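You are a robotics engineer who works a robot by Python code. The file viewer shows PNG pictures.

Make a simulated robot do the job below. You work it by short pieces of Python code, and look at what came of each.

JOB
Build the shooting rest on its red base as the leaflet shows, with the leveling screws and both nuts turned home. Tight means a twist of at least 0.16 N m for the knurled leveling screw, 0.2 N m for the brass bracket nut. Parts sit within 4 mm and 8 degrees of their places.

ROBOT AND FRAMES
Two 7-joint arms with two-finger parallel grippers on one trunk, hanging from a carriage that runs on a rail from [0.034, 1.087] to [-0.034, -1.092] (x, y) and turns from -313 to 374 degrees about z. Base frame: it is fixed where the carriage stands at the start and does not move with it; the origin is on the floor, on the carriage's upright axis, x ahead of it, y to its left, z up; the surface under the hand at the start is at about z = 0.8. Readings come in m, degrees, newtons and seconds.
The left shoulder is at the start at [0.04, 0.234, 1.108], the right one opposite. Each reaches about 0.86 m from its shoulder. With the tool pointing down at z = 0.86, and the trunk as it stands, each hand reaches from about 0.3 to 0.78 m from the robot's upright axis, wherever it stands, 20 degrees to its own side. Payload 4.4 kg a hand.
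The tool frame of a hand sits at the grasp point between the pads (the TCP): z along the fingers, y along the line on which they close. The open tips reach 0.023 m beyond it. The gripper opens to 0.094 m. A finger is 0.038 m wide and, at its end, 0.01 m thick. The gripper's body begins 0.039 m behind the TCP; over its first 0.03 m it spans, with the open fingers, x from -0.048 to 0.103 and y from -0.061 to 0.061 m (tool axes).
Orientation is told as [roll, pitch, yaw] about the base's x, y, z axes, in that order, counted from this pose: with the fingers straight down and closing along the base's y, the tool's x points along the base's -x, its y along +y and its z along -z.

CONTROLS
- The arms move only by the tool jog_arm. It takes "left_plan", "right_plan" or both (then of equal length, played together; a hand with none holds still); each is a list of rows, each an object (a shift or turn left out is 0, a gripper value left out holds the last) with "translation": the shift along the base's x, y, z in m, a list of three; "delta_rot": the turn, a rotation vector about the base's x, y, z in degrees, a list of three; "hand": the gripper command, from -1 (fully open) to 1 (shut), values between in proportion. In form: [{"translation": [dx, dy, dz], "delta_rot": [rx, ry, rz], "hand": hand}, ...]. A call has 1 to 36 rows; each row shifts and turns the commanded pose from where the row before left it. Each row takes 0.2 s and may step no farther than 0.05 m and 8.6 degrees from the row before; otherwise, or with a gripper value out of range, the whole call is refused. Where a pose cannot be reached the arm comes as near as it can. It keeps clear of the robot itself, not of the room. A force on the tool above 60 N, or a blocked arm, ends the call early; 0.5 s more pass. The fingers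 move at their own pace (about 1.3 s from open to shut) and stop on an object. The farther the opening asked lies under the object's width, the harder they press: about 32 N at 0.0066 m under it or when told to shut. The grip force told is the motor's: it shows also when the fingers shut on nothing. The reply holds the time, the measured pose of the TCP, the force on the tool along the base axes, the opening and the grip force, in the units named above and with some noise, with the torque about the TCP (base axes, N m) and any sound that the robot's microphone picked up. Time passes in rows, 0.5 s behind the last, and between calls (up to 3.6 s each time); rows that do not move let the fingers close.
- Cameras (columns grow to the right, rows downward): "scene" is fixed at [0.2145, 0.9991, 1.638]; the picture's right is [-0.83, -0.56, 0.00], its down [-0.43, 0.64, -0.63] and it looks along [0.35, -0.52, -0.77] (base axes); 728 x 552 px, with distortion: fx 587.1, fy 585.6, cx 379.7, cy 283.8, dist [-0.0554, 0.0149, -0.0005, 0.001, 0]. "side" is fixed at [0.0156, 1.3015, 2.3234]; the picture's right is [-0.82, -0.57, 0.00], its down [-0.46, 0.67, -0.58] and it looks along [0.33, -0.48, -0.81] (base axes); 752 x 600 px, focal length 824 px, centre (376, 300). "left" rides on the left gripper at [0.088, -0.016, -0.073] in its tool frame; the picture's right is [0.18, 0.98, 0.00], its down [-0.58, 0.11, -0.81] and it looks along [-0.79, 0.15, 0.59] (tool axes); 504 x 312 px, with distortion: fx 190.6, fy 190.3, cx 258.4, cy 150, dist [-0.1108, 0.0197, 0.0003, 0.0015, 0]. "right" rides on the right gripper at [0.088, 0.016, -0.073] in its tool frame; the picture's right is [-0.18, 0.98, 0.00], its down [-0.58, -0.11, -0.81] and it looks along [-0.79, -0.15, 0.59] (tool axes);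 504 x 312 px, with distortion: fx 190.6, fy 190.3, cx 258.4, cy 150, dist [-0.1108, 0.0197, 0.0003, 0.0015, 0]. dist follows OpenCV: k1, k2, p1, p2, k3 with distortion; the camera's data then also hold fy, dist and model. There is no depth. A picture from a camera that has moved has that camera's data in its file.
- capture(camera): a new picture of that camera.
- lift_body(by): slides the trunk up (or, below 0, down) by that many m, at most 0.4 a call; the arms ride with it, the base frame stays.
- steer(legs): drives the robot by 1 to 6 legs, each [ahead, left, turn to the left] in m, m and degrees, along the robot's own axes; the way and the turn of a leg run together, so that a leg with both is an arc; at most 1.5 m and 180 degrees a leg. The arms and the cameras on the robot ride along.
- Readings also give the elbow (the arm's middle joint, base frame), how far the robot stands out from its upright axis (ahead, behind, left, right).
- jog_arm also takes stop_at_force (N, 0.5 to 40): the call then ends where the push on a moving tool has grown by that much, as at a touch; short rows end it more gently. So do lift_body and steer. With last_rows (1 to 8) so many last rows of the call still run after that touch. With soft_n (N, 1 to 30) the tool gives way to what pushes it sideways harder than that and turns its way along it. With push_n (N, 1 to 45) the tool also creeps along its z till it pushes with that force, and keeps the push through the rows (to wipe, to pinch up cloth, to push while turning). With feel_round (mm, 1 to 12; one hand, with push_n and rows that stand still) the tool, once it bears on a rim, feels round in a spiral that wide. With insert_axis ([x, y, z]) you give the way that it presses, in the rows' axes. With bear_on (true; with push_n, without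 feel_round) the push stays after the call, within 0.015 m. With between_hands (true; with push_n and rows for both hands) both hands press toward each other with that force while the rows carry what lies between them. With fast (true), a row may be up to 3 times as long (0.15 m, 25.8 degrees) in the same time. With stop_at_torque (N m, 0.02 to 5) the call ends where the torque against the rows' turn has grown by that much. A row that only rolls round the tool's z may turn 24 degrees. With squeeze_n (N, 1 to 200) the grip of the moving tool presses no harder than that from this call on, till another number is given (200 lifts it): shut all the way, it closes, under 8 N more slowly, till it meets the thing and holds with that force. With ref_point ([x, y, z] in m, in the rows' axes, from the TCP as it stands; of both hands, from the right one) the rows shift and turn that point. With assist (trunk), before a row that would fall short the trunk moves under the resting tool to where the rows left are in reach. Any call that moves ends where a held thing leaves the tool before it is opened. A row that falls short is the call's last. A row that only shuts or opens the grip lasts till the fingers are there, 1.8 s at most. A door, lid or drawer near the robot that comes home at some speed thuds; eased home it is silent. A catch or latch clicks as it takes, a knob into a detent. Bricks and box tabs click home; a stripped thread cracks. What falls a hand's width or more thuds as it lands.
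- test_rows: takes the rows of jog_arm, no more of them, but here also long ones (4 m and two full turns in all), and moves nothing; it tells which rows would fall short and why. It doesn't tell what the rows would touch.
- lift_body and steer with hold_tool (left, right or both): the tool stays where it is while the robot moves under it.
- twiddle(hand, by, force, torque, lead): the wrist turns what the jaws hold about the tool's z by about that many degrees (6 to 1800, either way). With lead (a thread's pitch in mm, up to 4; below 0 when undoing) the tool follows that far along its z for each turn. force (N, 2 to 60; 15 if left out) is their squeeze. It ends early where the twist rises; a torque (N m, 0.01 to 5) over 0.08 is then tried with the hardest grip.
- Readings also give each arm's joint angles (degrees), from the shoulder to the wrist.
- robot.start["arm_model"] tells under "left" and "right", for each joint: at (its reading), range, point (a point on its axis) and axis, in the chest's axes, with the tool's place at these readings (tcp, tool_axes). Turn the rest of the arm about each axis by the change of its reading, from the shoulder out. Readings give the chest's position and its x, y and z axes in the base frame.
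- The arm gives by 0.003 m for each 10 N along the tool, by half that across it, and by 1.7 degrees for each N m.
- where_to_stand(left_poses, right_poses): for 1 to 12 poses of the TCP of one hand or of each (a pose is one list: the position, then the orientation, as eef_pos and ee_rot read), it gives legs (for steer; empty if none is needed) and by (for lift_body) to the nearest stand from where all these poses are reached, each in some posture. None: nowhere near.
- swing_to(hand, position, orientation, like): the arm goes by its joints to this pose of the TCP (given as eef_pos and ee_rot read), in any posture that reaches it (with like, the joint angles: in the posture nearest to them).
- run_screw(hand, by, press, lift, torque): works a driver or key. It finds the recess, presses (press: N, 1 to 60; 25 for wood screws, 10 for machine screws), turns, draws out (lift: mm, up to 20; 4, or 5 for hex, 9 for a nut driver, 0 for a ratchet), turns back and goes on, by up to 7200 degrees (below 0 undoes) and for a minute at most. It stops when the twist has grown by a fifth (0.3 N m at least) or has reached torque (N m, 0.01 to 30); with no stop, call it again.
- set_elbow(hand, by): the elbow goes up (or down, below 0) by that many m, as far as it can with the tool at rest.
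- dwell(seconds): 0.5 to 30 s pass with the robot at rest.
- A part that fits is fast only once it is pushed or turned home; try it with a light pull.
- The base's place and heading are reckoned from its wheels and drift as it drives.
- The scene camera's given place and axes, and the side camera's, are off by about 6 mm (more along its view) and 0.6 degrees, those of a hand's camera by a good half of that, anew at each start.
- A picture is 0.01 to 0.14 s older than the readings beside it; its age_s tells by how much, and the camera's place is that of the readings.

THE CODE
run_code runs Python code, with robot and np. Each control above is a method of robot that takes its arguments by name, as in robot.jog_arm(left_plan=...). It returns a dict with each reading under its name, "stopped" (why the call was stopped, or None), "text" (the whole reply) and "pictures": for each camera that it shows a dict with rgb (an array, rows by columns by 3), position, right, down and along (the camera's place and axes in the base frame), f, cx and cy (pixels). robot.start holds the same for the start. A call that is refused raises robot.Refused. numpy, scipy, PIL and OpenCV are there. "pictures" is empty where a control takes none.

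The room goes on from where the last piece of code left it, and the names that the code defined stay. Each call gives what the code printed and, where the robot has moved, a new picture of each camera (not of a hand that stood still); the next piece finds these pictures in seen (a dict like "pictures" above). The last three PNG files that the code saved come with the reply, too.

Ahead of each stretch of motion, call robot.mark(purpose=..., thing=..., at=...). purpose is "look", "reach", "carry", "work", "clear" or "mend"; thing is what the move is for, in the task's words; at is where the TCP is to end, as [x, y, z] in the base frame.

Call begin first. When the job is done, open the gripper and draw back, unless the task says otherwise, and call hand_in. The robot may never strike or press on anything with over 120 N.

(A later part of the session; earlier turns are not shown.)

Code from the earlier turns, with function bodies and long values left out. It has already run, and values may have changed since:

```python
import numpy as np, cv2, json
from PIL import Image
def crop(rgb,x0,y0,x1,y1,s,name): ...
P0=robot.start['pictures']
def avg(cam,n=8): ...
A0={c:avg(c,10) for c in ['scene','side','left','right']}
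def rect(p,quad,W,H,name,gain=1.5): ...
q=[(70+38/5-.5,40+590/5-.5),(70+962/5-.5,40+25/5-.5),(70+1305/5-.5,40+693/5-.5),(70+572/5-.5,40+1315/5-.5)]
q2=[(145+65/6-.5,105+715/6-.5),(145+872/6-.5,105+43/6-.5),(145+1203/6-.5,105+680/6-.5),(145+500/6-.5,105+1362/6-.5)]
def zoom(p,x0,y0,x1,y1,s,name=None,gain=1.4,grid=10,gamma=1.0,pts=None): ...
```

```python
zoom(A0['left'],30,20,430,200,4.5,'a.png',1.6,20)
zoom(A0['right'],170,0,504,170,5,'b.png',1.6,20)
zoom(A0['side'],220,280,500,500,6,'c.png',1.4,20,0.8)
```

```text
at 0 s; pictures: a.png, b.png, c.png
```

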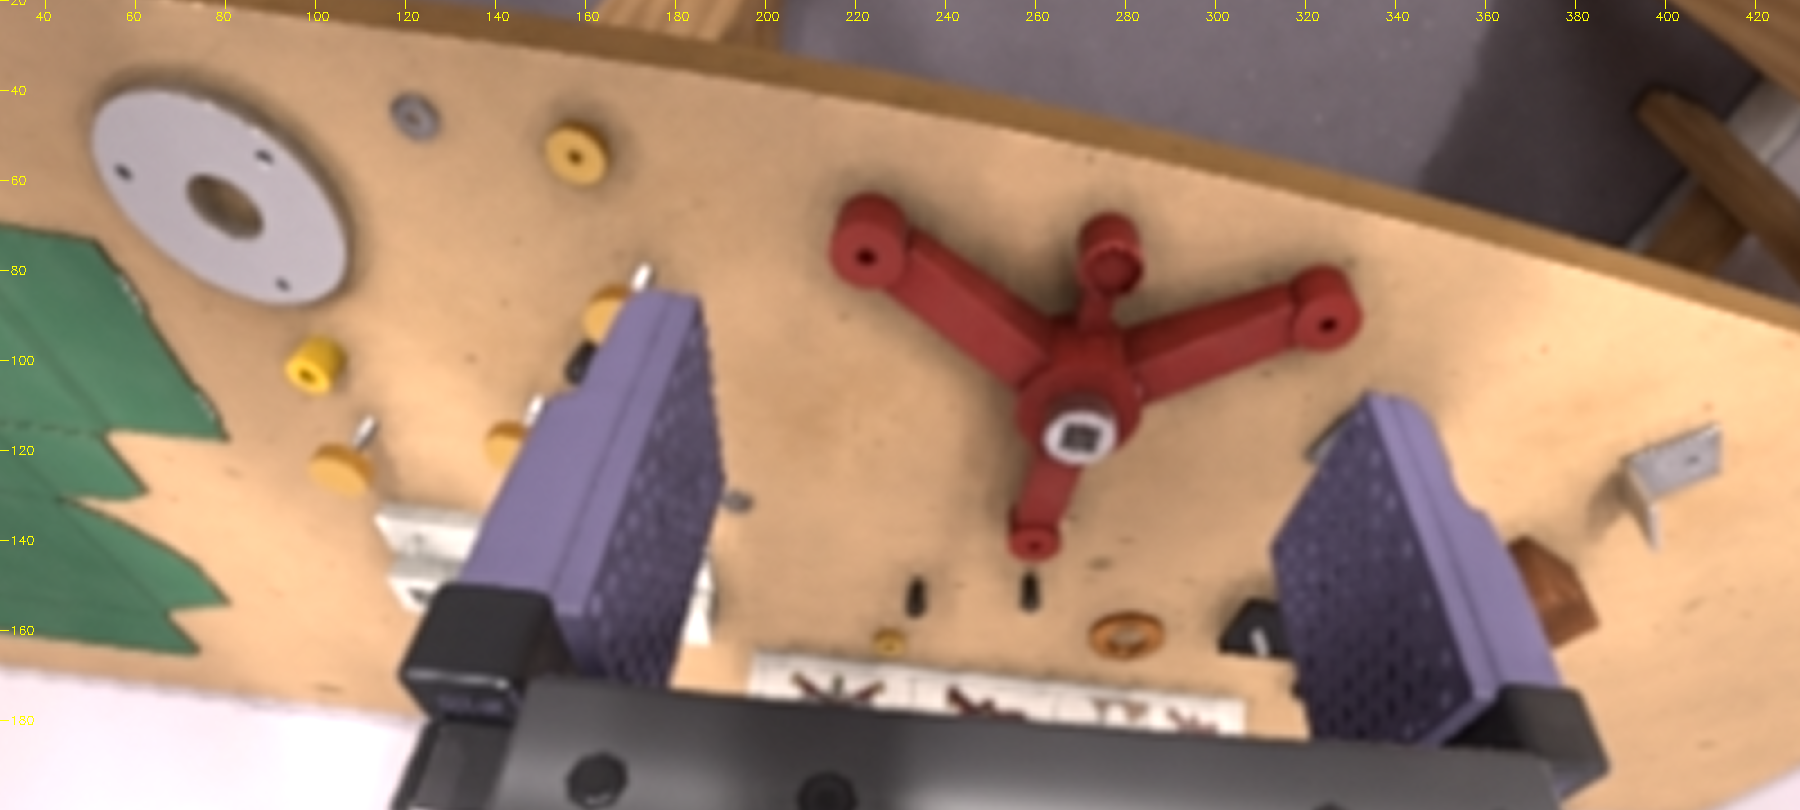

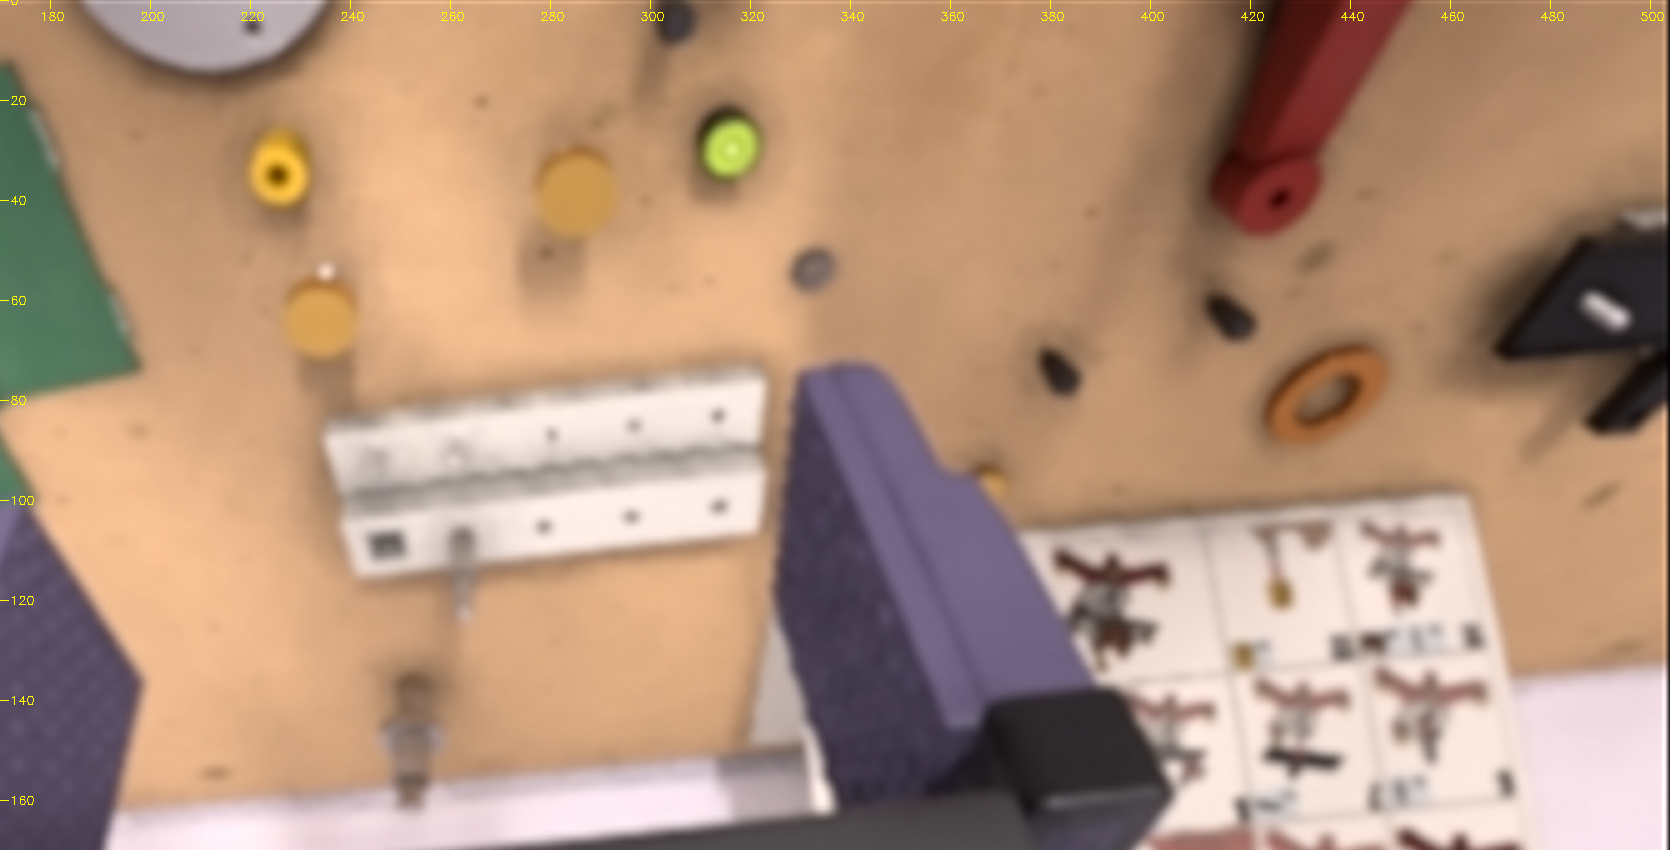

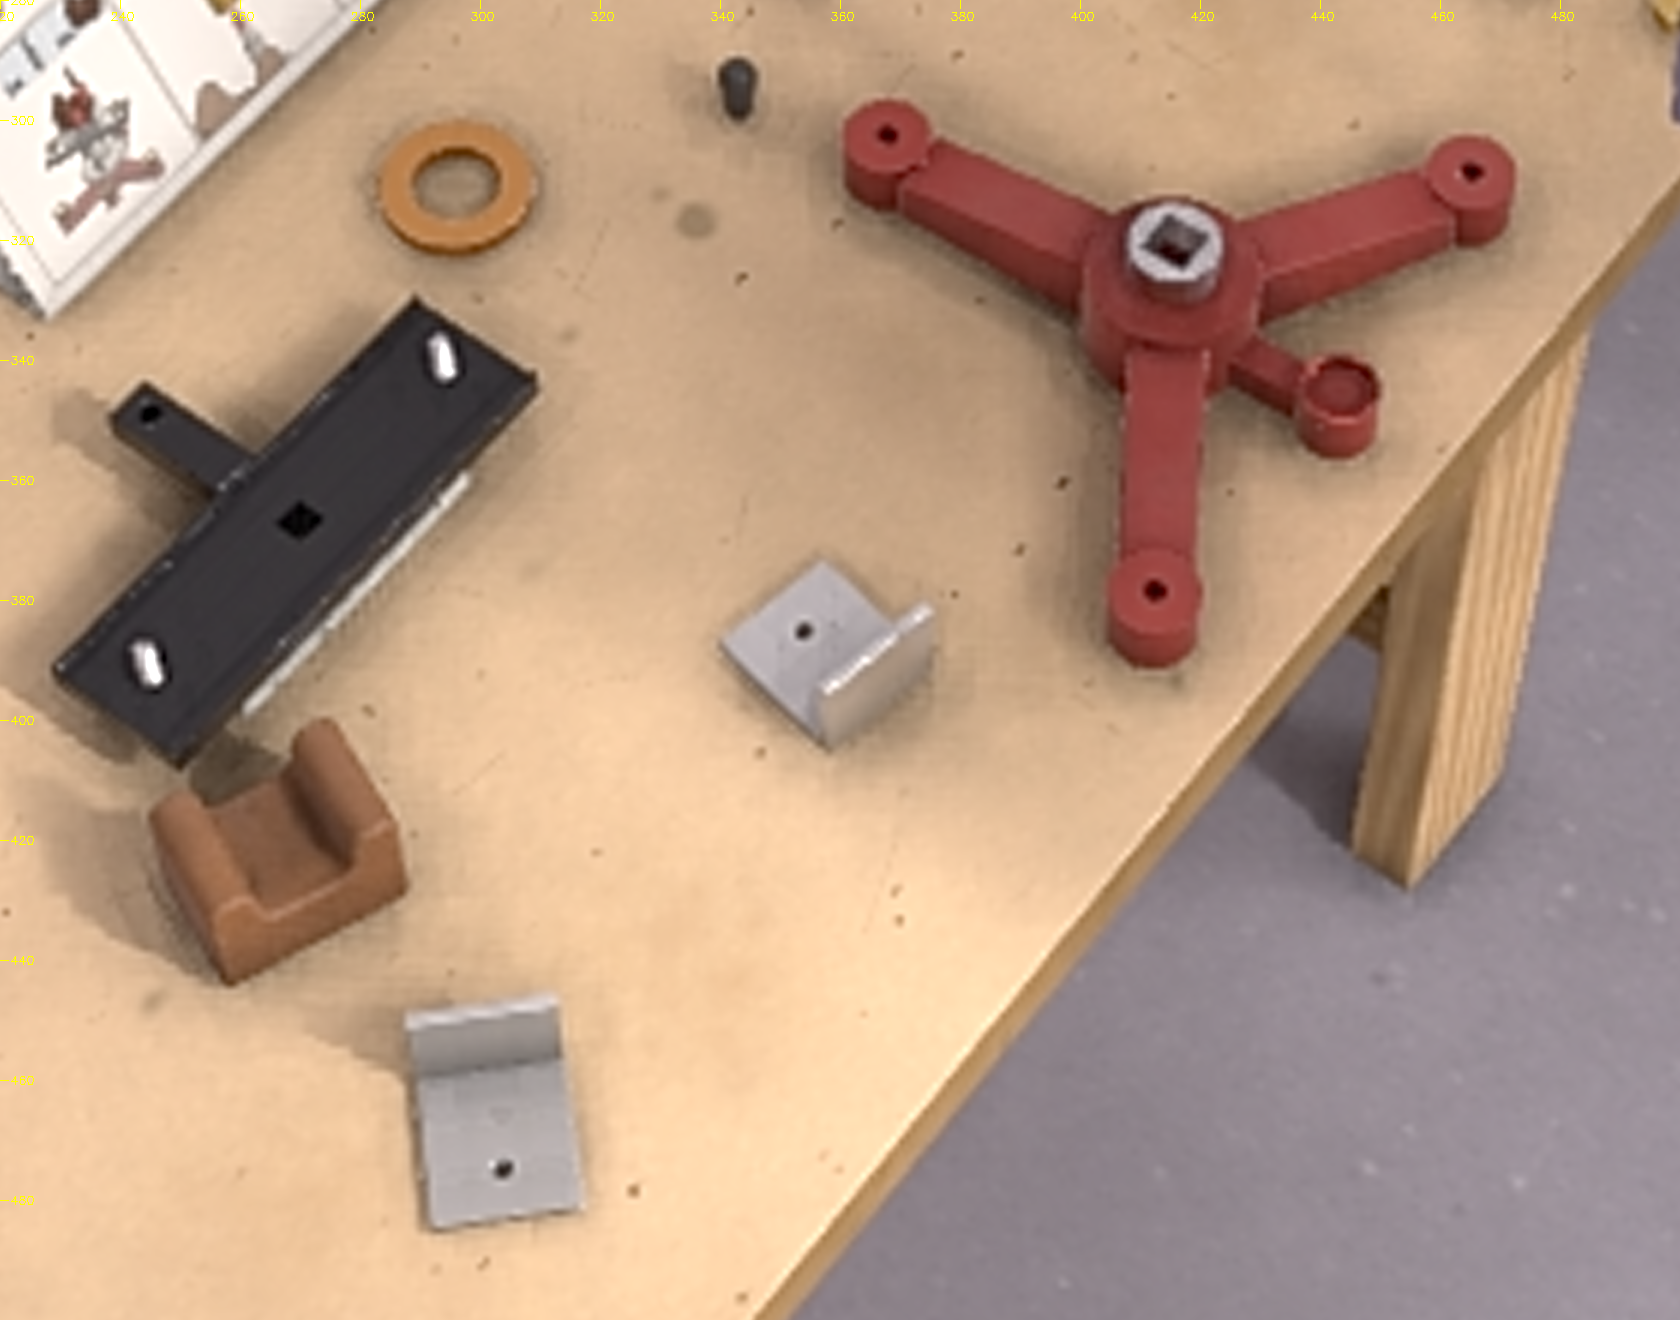

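```python
from scipy.spatial.transform import Rotation as Rot
from scipy.optimize import least_squares
R0=np.diag([-1.,1,-1])
def Rtool(rpy): return Rot.from_euler('xyz',rpy,degrees=True).as_matrix()@R0
def camR(p):
    R=np.array([p['right'],p['down'],p['along']]).T
    u,s,vt=np.linalg.svd(R); return u@vt
def intr(p): return (p['f'],p.get('fy',p['f']),p['cx'],p['cy'],np.array(p.get('dist',np.zeros(5))))
def projc(Xc,K):
    fx,fy,cx,cy,d=K; x=Xc[...,0]/Xc[...,2]; y=Xc[...,1]/Xc[...,2]; r2=x*x+y*y
    k=1+d[0]*r2+d[1]*r2*r2+d[4]*r2**3
    xd=x*k+2*d[2]*x*y+d[3]*(r2+2*x*x); yd=y*k+d[2]*(r2+2*y*y)+2*d[3]*x*y
    return np.stack([fx*xd+cx,fy*yd+cy],-1)
def unprojc(uv,K):
    fx,fy,cx,cy,d=K; uv=np.asarray(uv,float); xd=(uv[...,0]-cx)/fx; yd=(uv[...,1]-cy)/fy; x=xd.copy();y=yd.copy()
    for i in range(40):
        r2=x*x+y*y;k=1+d[0]*r2+d[1]*r2*r2+d[4]*r2**3
        x=(xd-2*d[2]*x*y-d[3]*(r2+2*x*x))/k; y=(yd-d[2]*(r2+2*y*y)-2*d[3]*x*y)/k
    return np.stack([x,y,np.ones_like(x)],-1)
# average capture with mean pose
def shot(cam,n=8):
    ims=[];pos=[];Rs=[];tp=[];tR=[];w=[]
    for i in range(n):
        r=robot.capture(camera=cam); p=r['pictures'][cam]; ims.append(np.asarray(p['rgb']).astype(np.float32))
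        pos.append(p['position']);Rs.append(camR(p))
        if cam in('left','right') and cam+'_eef_pos' in r:
            tp.append(r[cam+'_eef_pos']);tR.append(Rtool(r[cam+'_ee_rot']));w.append(r[cam+'_gripper_width'])
    q=dict(cam=cam,f32=np.mean(ims,0),K=intr(p),C=np.mean(pos,0),R=Rot.from_matrix(np.array(Rs)).mean().as_matrix(),psd=np.std(pos,0),raw=r)
    if tp: q.update(tp=np.mean(tp,0),tR=Rot.from_matrix(np.array(tR)).mean().as_matrix(),w=np.mean(w))
    return q
V={}
for c in ['scene','side','left','right']:
    V[c+'0']=shot(c,10); print(c,V[c+'0']['C'],V[c+'0']['psd'],V[c+'0'].get('tp'))
print(V['left0']['raw'].keys(), V['left0']['raw']['text'])
```

```text
scene [0.2145 0.9991 1.638 ] [2.77555756e-17 1.11022302e-16 0.00000000e+00] None
side [0.0156 1.3015 2.3234] [0.00000000e+00 2.22044605e-16 0.00000000e+00] None
left [0.233  0.3541 1.1623] [2.77555756e-17 5.55111512e-17 0.00000000e+00] None
right [0.4218 0.1134 1.2229] [5.55111512e-17 2.77555756e-17 2.22044605e-16] None
dict_keys(['stopped', 'text', 'taken', 'pictures']) taken
at 0 s; pictures: none, as the robot has not moved
```

```python
OBS={}  # (view,name)->uv
def add(view,x0,y0,s,d):
    for k,(X,Y) in d.items(): OBS[(view,k)]=np.array([x0+X/s,y0+Y/s])
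add('scene0',340,65,7,dict(h1=(208,730),h2=(296,652),h3=(382,576),l1=(327,832),l2=(406,759),l3=(482,687),rsq=(533,445),level=(700,996),sleeve=(1062,683),w1=(1203,778),w2=(1384,909),wc=(1341,816),nutA=(1221,1218),S1=(908,573),S2=(826,802),S3=(1001,1078),t1=(713,843),t2=(938,892),t3=(545,910),t4=(213,1309),t5=(616,371),c1=(968,487),c2=(1355,648),c3=(615,148),c4=(930,293),washB=(426,1028),washA=(1339,1097),posttop=(178,76),rodtop=(467,352),H1=(907,988)))
add('side0',340,110,7,dict(h1=(279,715),h2=(358,636),h3=(436,559),l1=(380,807),l2=(451,734),l3=(521,662),rsq=(573,420),level=(696,975),sleeve=(1035,670),w1=(1156,762),S1=(901,568),S2=(812,805),S3=(941,1076),t1=(719,813),t2=(915,866),t3=(567,882),t4=(277,1254),t5=(658,315),c1=(973,445),c2=(1315,615),c3=(671,61),c4=(958,232),washB=(463,993),posttop=(260,73),rodtop=(513,371),H1=(872,977)))
add('right0',170,0,5,dict(h1=(719,507),h2=(631,517),h3=(544,526),l1=(718,415),l2=(634,426),l3=(552,434),rsq=(387,545),level=(731,149),sleeve=(277,175),w1=(252,26),S1=(321,322),S2=(576,197),t1=(546,253),t2=(481,102),legF=(1278,198),c1=(141,371),c2=(13,62),t6=(1317,258),washB=(813,270),posttop=(410,802),rodtop=(464,612)))
add('left0',30,20,4.5,dict(w2=(264,156),w1=(282,284),w3=(123,172),wc=(225,206),nutA=(575,157),sleeve=(307,375),S1=(339,472),legR=(865,257),legL=(1327,324),legF=(1034,544),bsq=(1080,438),br2=(1693,460),c1=(229,440),c2=(97,240),t6=(1100,564),washA=(414,117),washB=(737,501)))
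add('scene0',160,230,4.5,dict(legF=(884,158),legR=(1421,181),legL=(1146,565),bsq=(1153,238),br1=(806,611),br2=(492,1163),psq=(318,512),ptab=(181,412),t6=(709,243),t7=(751,290),t8=(1052,469),t9=(1013,532),t10=(763,729),t11=(899,893),t12=(628,1183),t13=(951,575)))
add('side0',220,280,6,dict(legF=(887,134),legR=(1471,172),legL=(1155,591),bsq=(1175,240),br1=(804,631),br2=(504,1169),psq=(299,521),ptab=(150,413),t6=(695,220),t7=(741,278),t8=(1063,483),t9=(1020,550),t10=(761,751),t11=(899,920),t12=(633,1190),t13=(954,595)))
CAL={c:np.zeros(6) for c in ['scene','side','left','right']}
VD={}
def pose(v,cal=None,vd=None):
    q=V[v] if isinstance(v,str) else v
    c=CAL[q['cam']] if cal is None else cal
    R=q['R']@Rot.from_rotvec(c[3:]).as_matrix(); C=q['C']+q['R']@c[:3]
    if vd is None and isinstance(v,str): vd=VD.get(v)
    if vd is not None: C=C+vd[:3]; R=Rot.from_rotvec(vd[3:]).as_matrix()@R
    return C,R
def proj(v,X):
    q=V[v] if isinstance(v,str) else v; C,R=pose(v); return projc((np.asarray(X,float)-C)@R,q['K'])
def ray(v,uv):
    q=V[v] if isinstance(v,str) else v; C,R=pose(v); d=unprojc(uv,q['K'])@R.T; return C,d/np.linalg.norm(d,axis=-1,keepdims=True)
def onz(v,uv,z):
    C,d=ray(v,uv); return C+d*((z-C[2])/d[...,2])[...,None]
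def tri(obs):
    A=np.zeros((3,3));b=np.zeros(3)
    for v,uv in obs:
        C,d=ray(v,uv);M=np.eye(3)-np.outer(d,d);A+=M;b+=M@C
    return np.linalg.solve(A,b)
PT={}; ZT=0.8
def bundle(verbose=True):
    global ZT
    names=sorted({k for v,k in OBS}); names=[n for n in names if sum(1 for v,k in OBS if k==n)>=2]
    X0=np.array([PT.get(n,tri([(v,uv) for (v,k),uv in OBS.items() if k==n])) for n in names])
    cams=list(CAL)
    def res(x,show=False):
        cal={c:x[6*i:6*i+6] for i,c in enumerate(cams)}; zt=x[24]; X=x[25:].reshape(-1,3); r=[]
        ps={v:pose(v,cal[V[v]['cam']]) for v in {v for v,k in OBS}}
        for (v,k),uv in OBS.items():
            if k not in names: continue
            C,R=ps[v]; e=projc((X[names.index(k)]-C)@R,V[v]['K'])-uv; r+=list(e/0.3)
            if show and np.abs(e).max()>0.6: print(v,k,e.round(2))
        for c in cams:
            s=1 if c in('scene','side') else .55
            r+=list(cal[c][:3]/(0.004*s))+list(cal[c][3:]/np.radians(.4*s))
        for i,n in enumerate(names):
            if n[0]=='t' and n[1:].isdigit(): r.append((X[i,2]-zt)/0.0003)
            if n[0]=='c' and n[1:].isdigit(): r.append((X[i,2]-zt-0.001)/0.001)
        for g in [('legF','legR','legL'),('h1','h2','h3','rsq'),('l1','l2','l3'),('S1','S2','S3'),('w1','w2','wc'),('br1','br2'),('psq','ptab'),('washA','washB')]:
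            for a,b in zip(g,g[1:]): r.append((X[names.index(a),2]-X[names.index(b),2])/0.0003)
        return np.array(r)
    x0=np.concatenate([CAL[c] for c in cams]+[[ZT],X0.ravel()])
    s=least_squares(res,x0,loss='soft_l1',x_scale=0.001); res(s.x,True)
    for i,c in enumerate(cams): CAL[c]=s.x[6*i:6*i+6]; print(c,(CAL[c][:3]*1e3).round(1),np.degrees(CAL[c][3:]).round(2))
    ZT=s.x[24]; print('ZT',ZT,'cost',s.cost)
    for n,X in zip(names,s.x[25:].reshape(-1,3)):
        PT[n]=X
        if verbose: print(n,X.round(4),'h=%.1f'%((X[2]-ZT)*1e3))
bundle()
```

```text
side0 c2 [-0.8  0.7]
right0 posttop [-0.04  1.06]
scene [0.6 1.9 5.5] [ 0.15  0.38 -0.05]
side [ 1.2  2.5 -1.4] [ 0.01  0.13 -0.2 ]
left [-1.2 -0.8 -2.5] [0.05 0.01 0.46]
right [2.3 3.3 1.4] [-0.15 -0.02  0.24]
ZT 0.7980709592773397 cost 27.336186687133374
H1 [0.5408 0.1784 0.8281] h=30.0
S1 [0.6239 0.0249 0.8416] h=43.6
S2 [0.5918 0.1363 0.8417] h=43.7
S3 [0.4963 0.2105 0.8417] h=43.7
br1 [0.5479 0.6105 0.8021] h=4.1
br2 [0.5096 0.8319 0.8021] h=4.1
bsq [0.5127 0.4313 0.8607] h=62.7
c1 [ 0.6521 -0.0805  0.799 ] h=1.0
c2 [ 0.509  -0.0742  0.7994] h=1.3
c3 [ 0.8536 -0.1896  0.799 ] h=0.9
c4 [ 0.7144 -0.1724  0.7991] h=1.0
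h1 [0.7688 0.1981 0.83  ] h=31.9
h2 [0.7674 0.152  0.83  ] h=31.9
h3 [0.7657 0.1058 0.83  ] h=31.9
l1 [0.7246 0.1996 0.8121] h=14.0
l2 [0.7235 0.1575 0.8121] h=14.0
l3 [0.7219 0.1156 0.8121] h=14.0
legF [0.6377 0.4325 0.8276] h=29.5
legL [0.4481 0.5386 0.8276] h=29.5
legR [0.4516 0.3218 0.8276] h=29.6
level [0.5942 0.2017 0.8147] h=16.6
nutA [0.4316 0.1939 0.8107] h=12.6
posttop [0.9146 0.0014 0.9015] h=103.4
psq [0.7085 0.6894 0.8303] h=32.3
ptab [0.7814 0.6852 0.8304] h=32.3
rodtop [0.7645 0.062  0.8877] h=89.7
rsq [0.7629 0.0206 0.83  ] h=31.9
sleeve [0.5694 0.02   0.8194] h=21.4
t1 [0.6332 0.1236 0.798 ] h=-0.0
t10 [0.5333 0.6565 0.7981] h=0.0
t11 [0.4569 0.6815 0.7981] h=-0.0
t12 [0.4713 0.8119 0.7981] h=0.0
t13 [0.5142 0.566  0.7981] h=-0.0
t2 [0.5651 0.1048 0.798 ] h=-0.0
t3 [0.6594 0.1796 0.7981] h=0.0
t4 [0.6501 0.3692 0.7981] h=0.0
t5 [ 0.7829 -0.0707  0.7981] h=-0.0
t6 [0.686  0.4893 0.7981] h=0.0
t7 [0.6568 0.4998 0.7981] h=0.0
t8 [0.5089 0.5051 0.7981] h=0.0
t9 [0.5056 0.5373 0.7981] h=-0.0
w1 [0.517  0.0254 0.8101] h=12.1
w2 [0.4465 0.0496 0.8101] h=12.0
washA [0.4269 0.1202 0.8   ] h=1.9
washB [0.6604 0.2439 0.8   ] h=1.9
wc [0.4745 0.0175 0.8101] h=12.0
at 0 s; pictures: none, as the robot has not moved
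```

```python
from scipy.ndimage import map_coordinates
def samp(v,uv):
    q=V[v]; uv=np.asarray(uv); return np.stack([map_coordinates(q['f32'][...,c],[uv[...,1],uv[...,0]],order=1,mode='nearest') for c in range(3)],-1)
def ortho(v,c,z,half,px=500,gain=1.5,gamma=1.0,circles=(),step=None,marks=()):
    # picture: up=+x, left=+y
    t=(np.arange(px)-px/2)/px*2*half
    X=np.stack([np.broadcast_to(c[0]-t[:,None],(px,px)),np.broadcast_to(c[1]-t[None,:],(px,px)),np.full((px,px),z)],-1)
    uv=proj(v,X).astype(np.float32)
    im=cv2.remap(V[v]['f32'],uv[...,0],uv[...,1],cv2.INTER_CUBIC)
    im=np.clip(255*np.clip(im*gain/255,0,1)**gamma,0,255).astype(np.uint8).copy()
    k=px/2/half; step=step or (0.01 if half<=0.06 else 0.02)
    for x in np.arange(np.ceil((c[0]-half)/step),(c[0]+half)/step)*step:
        Y=int(round(px/2-(x-c[0])*k)); cv2.line(im,(0,Y),(8,Y),(255,255,0),1); cv2.putText(im,'%d'%round(x*1e3),(10,Y+4),0,0.38,(0,0,255),1)
    for y in np.arange(np.ceil((c[1]-half)/step),(c[1]+half)/step)*step:
        Xp=int(round(px/2-(y-c[1])*k)); cv2.line(im,(Xp,0),(Xp,8),(255,255,0),1); cv2.putText(im,'%d'%round(y*1e3),(Xp-10,20),0,0.38,(0,0,255),1)
    for (x,y,r) in circles:
        for a in np.linspace(0,2*np.pi,36,endpoint=False):
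            cv2.circle(im,(int(round(px/2-(y+r*np.sin(a)-c[1])*k)),int(round(px/2-(x+r*np.cos(a)-c[0])*k))),1,(0,255,255),-1)
    for (x,y) in marks: cv2.drawMarker(im,(int(round(px/2-(y-c[1])*k)),int(round(px/2-(x-c[0])*k))),(0,255,255),cv2.MARKER_CROSS,9,1)
    cv2.putText(im,str(v),(px-110,px-8),0,0.5,(255,255,255),1)
    return im
def tile(ims,n,name):
    h=max(i.shape[0] for i in ims); w=max(i.shape[1] for i in ims)
    out=np.zeros((h*((len(ims)+n-1)//n),w*n,3),np.uint8)
    for j,i in enumerate(ims): out[j//n*h:j//n*h+i.shape[0],j%n*w:j%n*w+i.shape[1]]=i
    Image.fromarray(out).save(name)
def circ(c,r,z,n=48):
    a=np.linspace(0,2*np.pi,n,endpoint=False); return np.stack([c[0]+r*np.cos(a),c[1]+r*np.sin(a),np.full(n,z)],-1)
def wire(v,cyls,center,half=0.04,px=450,gain=1.5,gamma=1,extra=None,n=32):
    u=proj(v,center); C,R=pose(v); hp=half*V[v]['K'][0]/((np.array(center)-C)@R)[2]
    pts=[]
    for (c,r,z0,z1) in cyls:
        pts.append(((0,255,255),proj(v,circ(c,r,z1,n)))); 
        if z0 is not None: pts.append(((255,0,255),proj(v,circ(c,r,z0,n))))
    if extra is not None: pts.append(((0,255,0),proj(v,np.array(extra))))
    return zoom(V[v],u[0]-hp,u[1]-hp,u[0]+hp,u[1]+hp,px/2/hp,None,gain,0,gamma,pts)[:px,:px]
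ims=[]
for v in ['scene0','left0','right0']: ims.append(ortho(v,PT['wc'],PT['wc'][2],0.06,circles=[(*PT['wc'][:2],0.05),(*PT['wc'][:2],0.015),(*PT['wc'][:2],0.043)]))
for v in ['scene0','side0','left0']: ims.append(ortho(v,PT['bsq'],PT['bsq'][2],0.04,circles=[(*PT['bsq'][:2],0.015)]))
tile(ims,3,'a.png')
ims=[]
for v in ['scene0','side0','right0']: ims.append(wire(v,[(PT['S2'],0.014,ZT+.032,ZT+.044),(PT['S2'],0.003,None,ZT)],PT['S2']-[0,0,.02]))
for v in ['scene0','side0','right0']: ims.append(wire(v,[(PT['level'],0.010,ZT,ZT+.0166)],PT['level']-[0,0,.01],0.025))
for v in ['scene0','side0','right0']: ims.append(wire(v,[(PT['H1'],0.006,ZT+.008,ZT+.03),(PT['H1'],0.002,None,ZT)],PT['H1']-[0,0,.015],0.025))
tile(ims,3,'b.png')
for uv in q: print('leaf',onz('scene0',np.array(uv),ZT+0.003))
print([tri([('scene0',np.array(a)),('side0',np.array(b))]).round(3) for a,b in zip(q,q2)])
print('wall',onz('scene0',np.array([340,89.]),ZT),onz('scene0',np.array([70,288.]),ZT))
```

```text
leaf [1.36347157 0.50242668 0.80107096]
leaf [ 1.34499983 -0.10960874  0.80107096]
leaf [0.84190975 0.24102026 0.80107096]
leaf [0.85694153 0.65980142 0.80107096]
[array([1.004, 0.657, 1.061]), array([0.99 , 0.239, 1.063]), array([0.843, 0.241, 0.8  ]), array([0.856, 0.661, 0.802])]
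wall [ 1.03276145 -0.05326153  0.79807096] [1.06076838 0.75420205 0.79807096]
at 0 s; pictures: a.png, b.png
```

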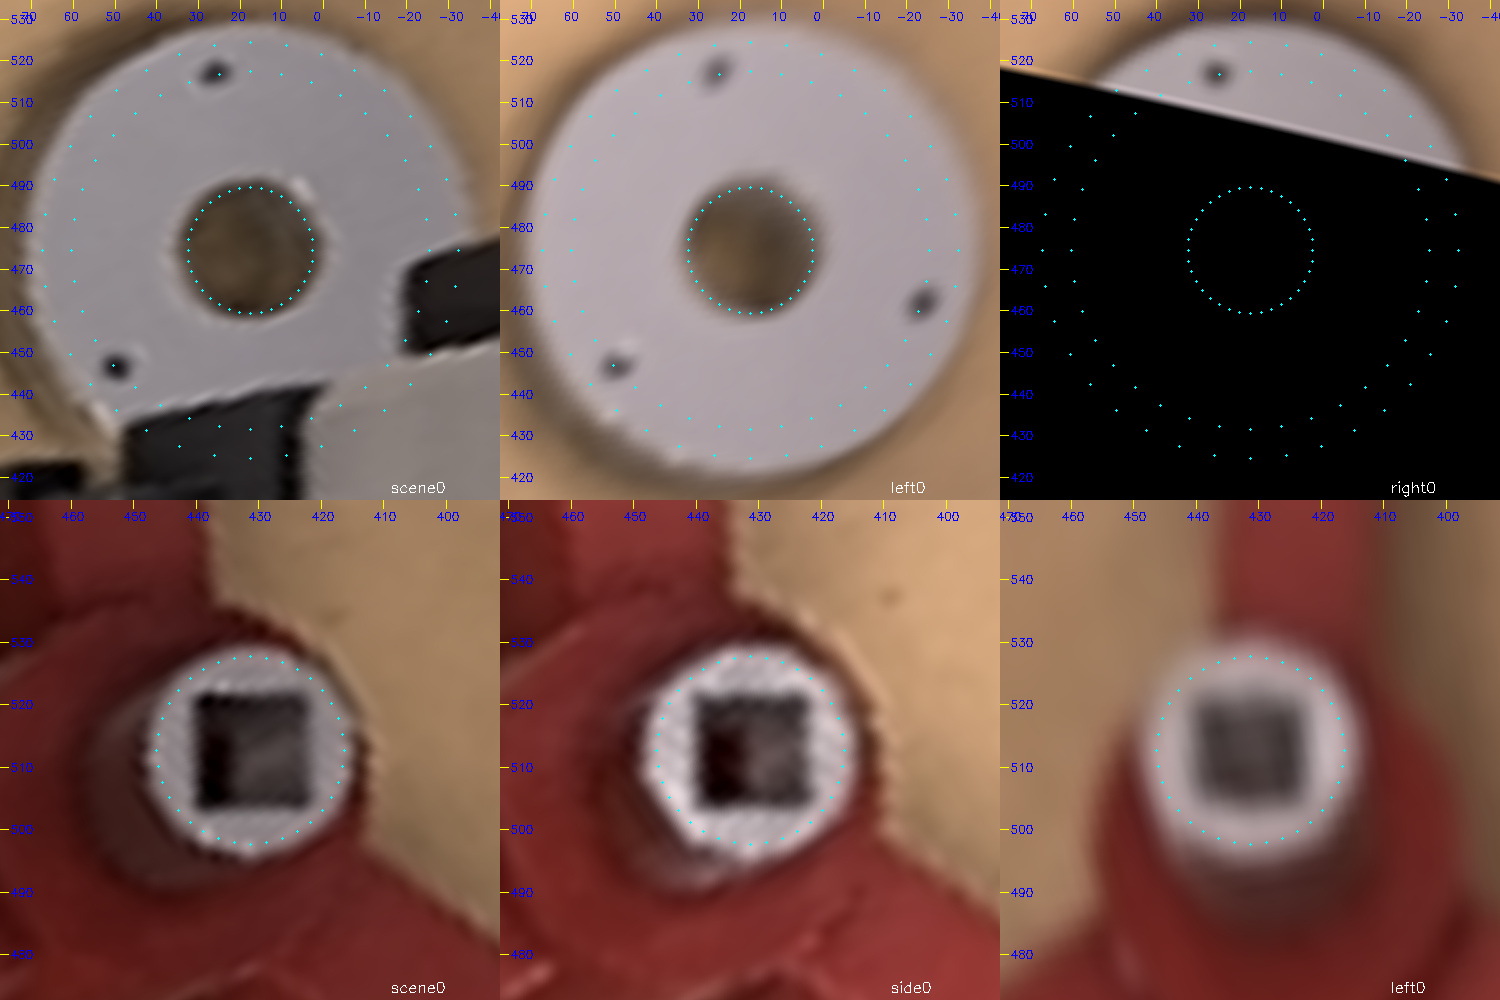

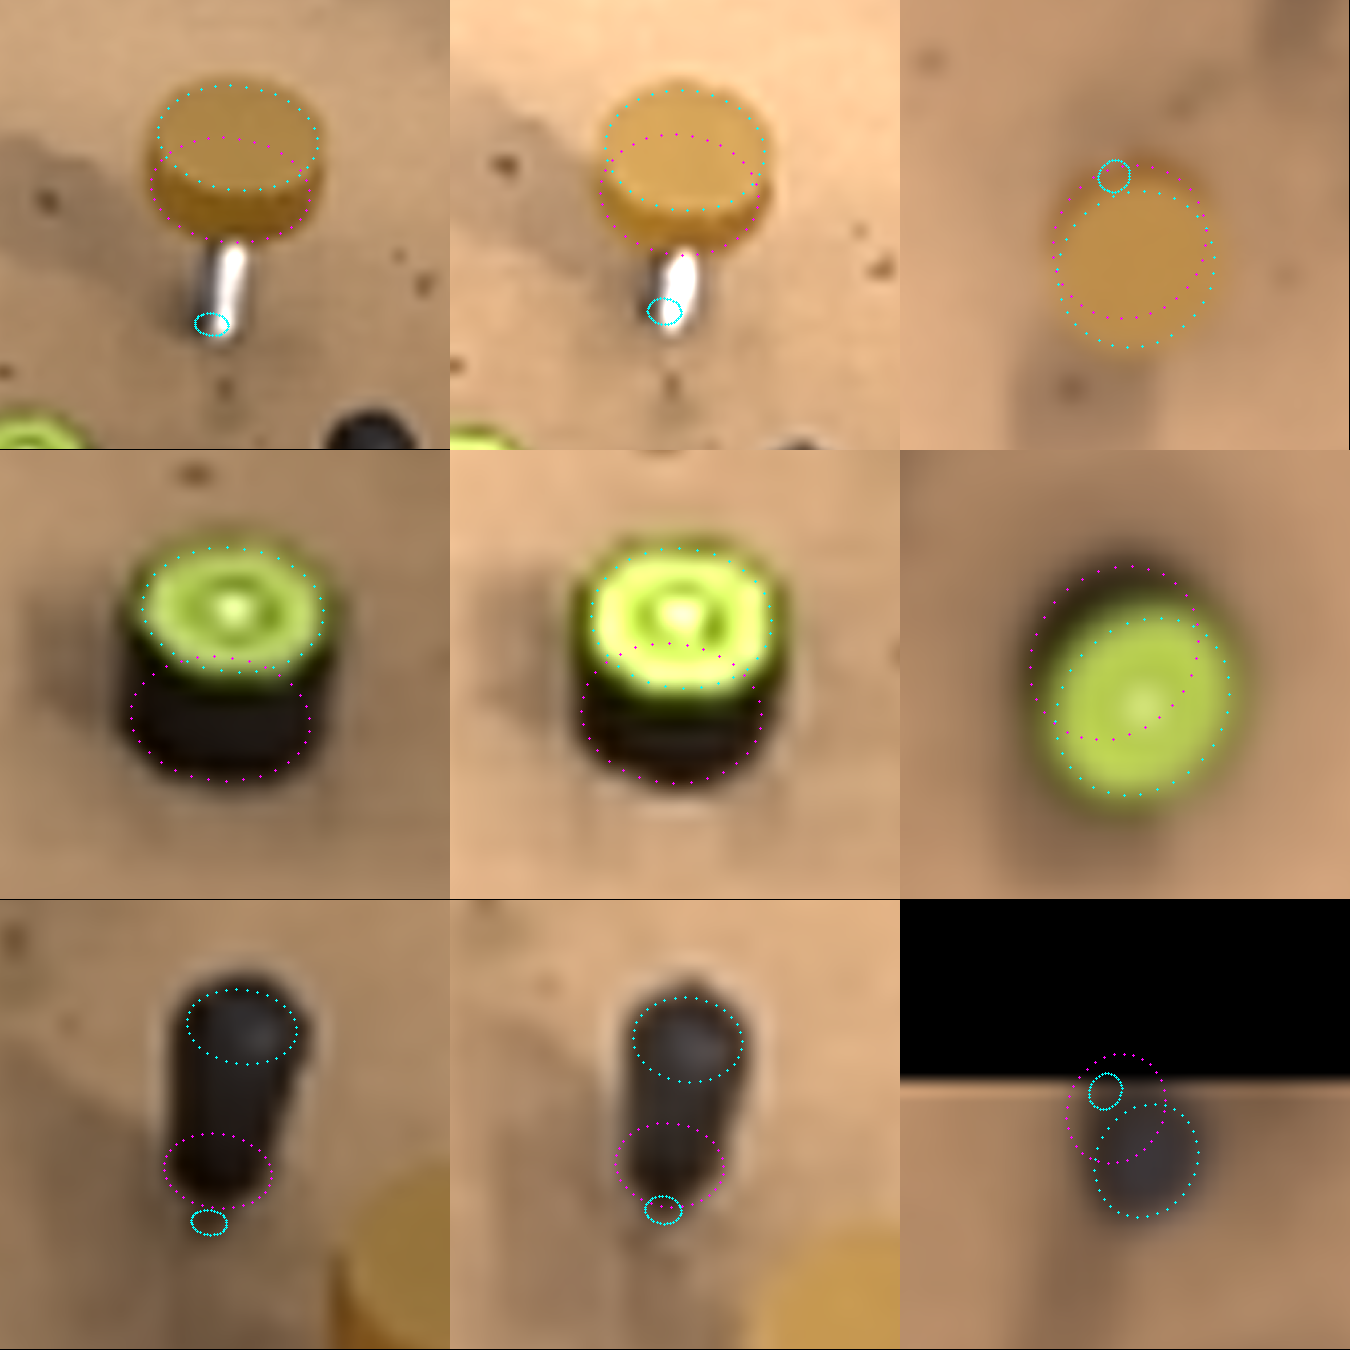

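```python
add('scene0',160,230,4.5,dict(ring=(491,211),H3=(747,110),studR=(456,343),studL=(148,633),cup=(1314,372)))
add('side0',220,280,6,dict(ring=(457,183),H3=(738,76),studR=(440,340),studL=(143,648),cup=(1341,385)))
add('right0',170,0,5,dict(ring=(1328,397),H3=(1240,323),H2=(1066,379),studR=(1622,320)))
add('left0',30,20,4.5,dict(ring=(1126,638),H3=(1030,601),H2=(916,607),nutB=(889,645),cup=(1113,266)))
add('scene0',300,60,4,dict(H2=(168-2,666-2),nutB=(59-2,607-2)))
add('side0',340,110,7,dict(H2=(109,1093)))
add('side0',145,105,6,dict(nutB=(1124-3,881-3)))
bundle(False)
for k in ['ring','H1','H2','H3','nutB','studR','studL','cup']: print(k,PT[k].round(4),round((PT[k][2]-ZT)*1e3,1))
ims=[]
for v in ['scene0','side0']: ims.append(ortho(v,PT['psq'],PT['psq'][2],0.11,px=800,gain=2.5,gamma=0.7))
tile(ims,2,'a.png')
ims=[]
for v in ['scene0','side0']:
    ims.append(ortho(v,PT['br1'],PT['br1'][2],0.05)); ims.append(ortho(v,PT['br2'],PT['br2'][2],0.05)); ims.append(ortho(v,PT['ring'],PT['ring'][2],0.04))
tile(ims,3,'b.png')
ims=[]
for v in ['scene0','side0','right0']:
    c=PT['posttop']; ims.append(wire(v,[(c,0.012,ZT+.05,ZT+.09),(c,0.021,None,ZT+.05),(c,0.009,ZT,ZT+.1034)],c-[0,0,.05],0.055,px=600,n=16))
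for v in ['scene0','side0','right0']:
    c=PT['rodtop']; ims.append(wire(v,[(c,0.006,ZT+.032,ZT+.066),(c,0.004,None,ZT+.09)],c-[0,0,.03],0.04,px=600,n=16))
tile(ims,3,'c.png')
```

```text
side0 c2 [-0.8   0.76]
right0 posttop [-0.04  1.04]
left0 cup [-0.21  1.08]
scene [0.2 1.9 5.4] [ 0.14  0.4  -0.06]
side [ 1.2  3.4 -1.2] [ 0.03  0.13 -0.2 ]
left [-1.4 -0.7 -2.8] [0.02 0.05 0.49]
right [2.3 3.1 1.3] [-0.17 -0.03  0.35]
ZT 0.7982835977435617 cost 36.635719999007975
ring [0.766  0.5306 0.8051] 6.8
H1 [0.5406 0.1789 0.8285] 30.2
H2 [0.7201 0.3656 0.8267] 28.4
H3 [0.6995 0.4424 0.8268] 28.6
nutB [0.8009 0.3498 0.8098] 11.5
studR [0.7072 0.6104 0.8472] 48.9
studL [0.7134 0.7657 0.8453] 47.0
cup [0.4397 0.4306 0.8289] 30.6
at 0 s; pictures: a.png, b.png, c.png
```

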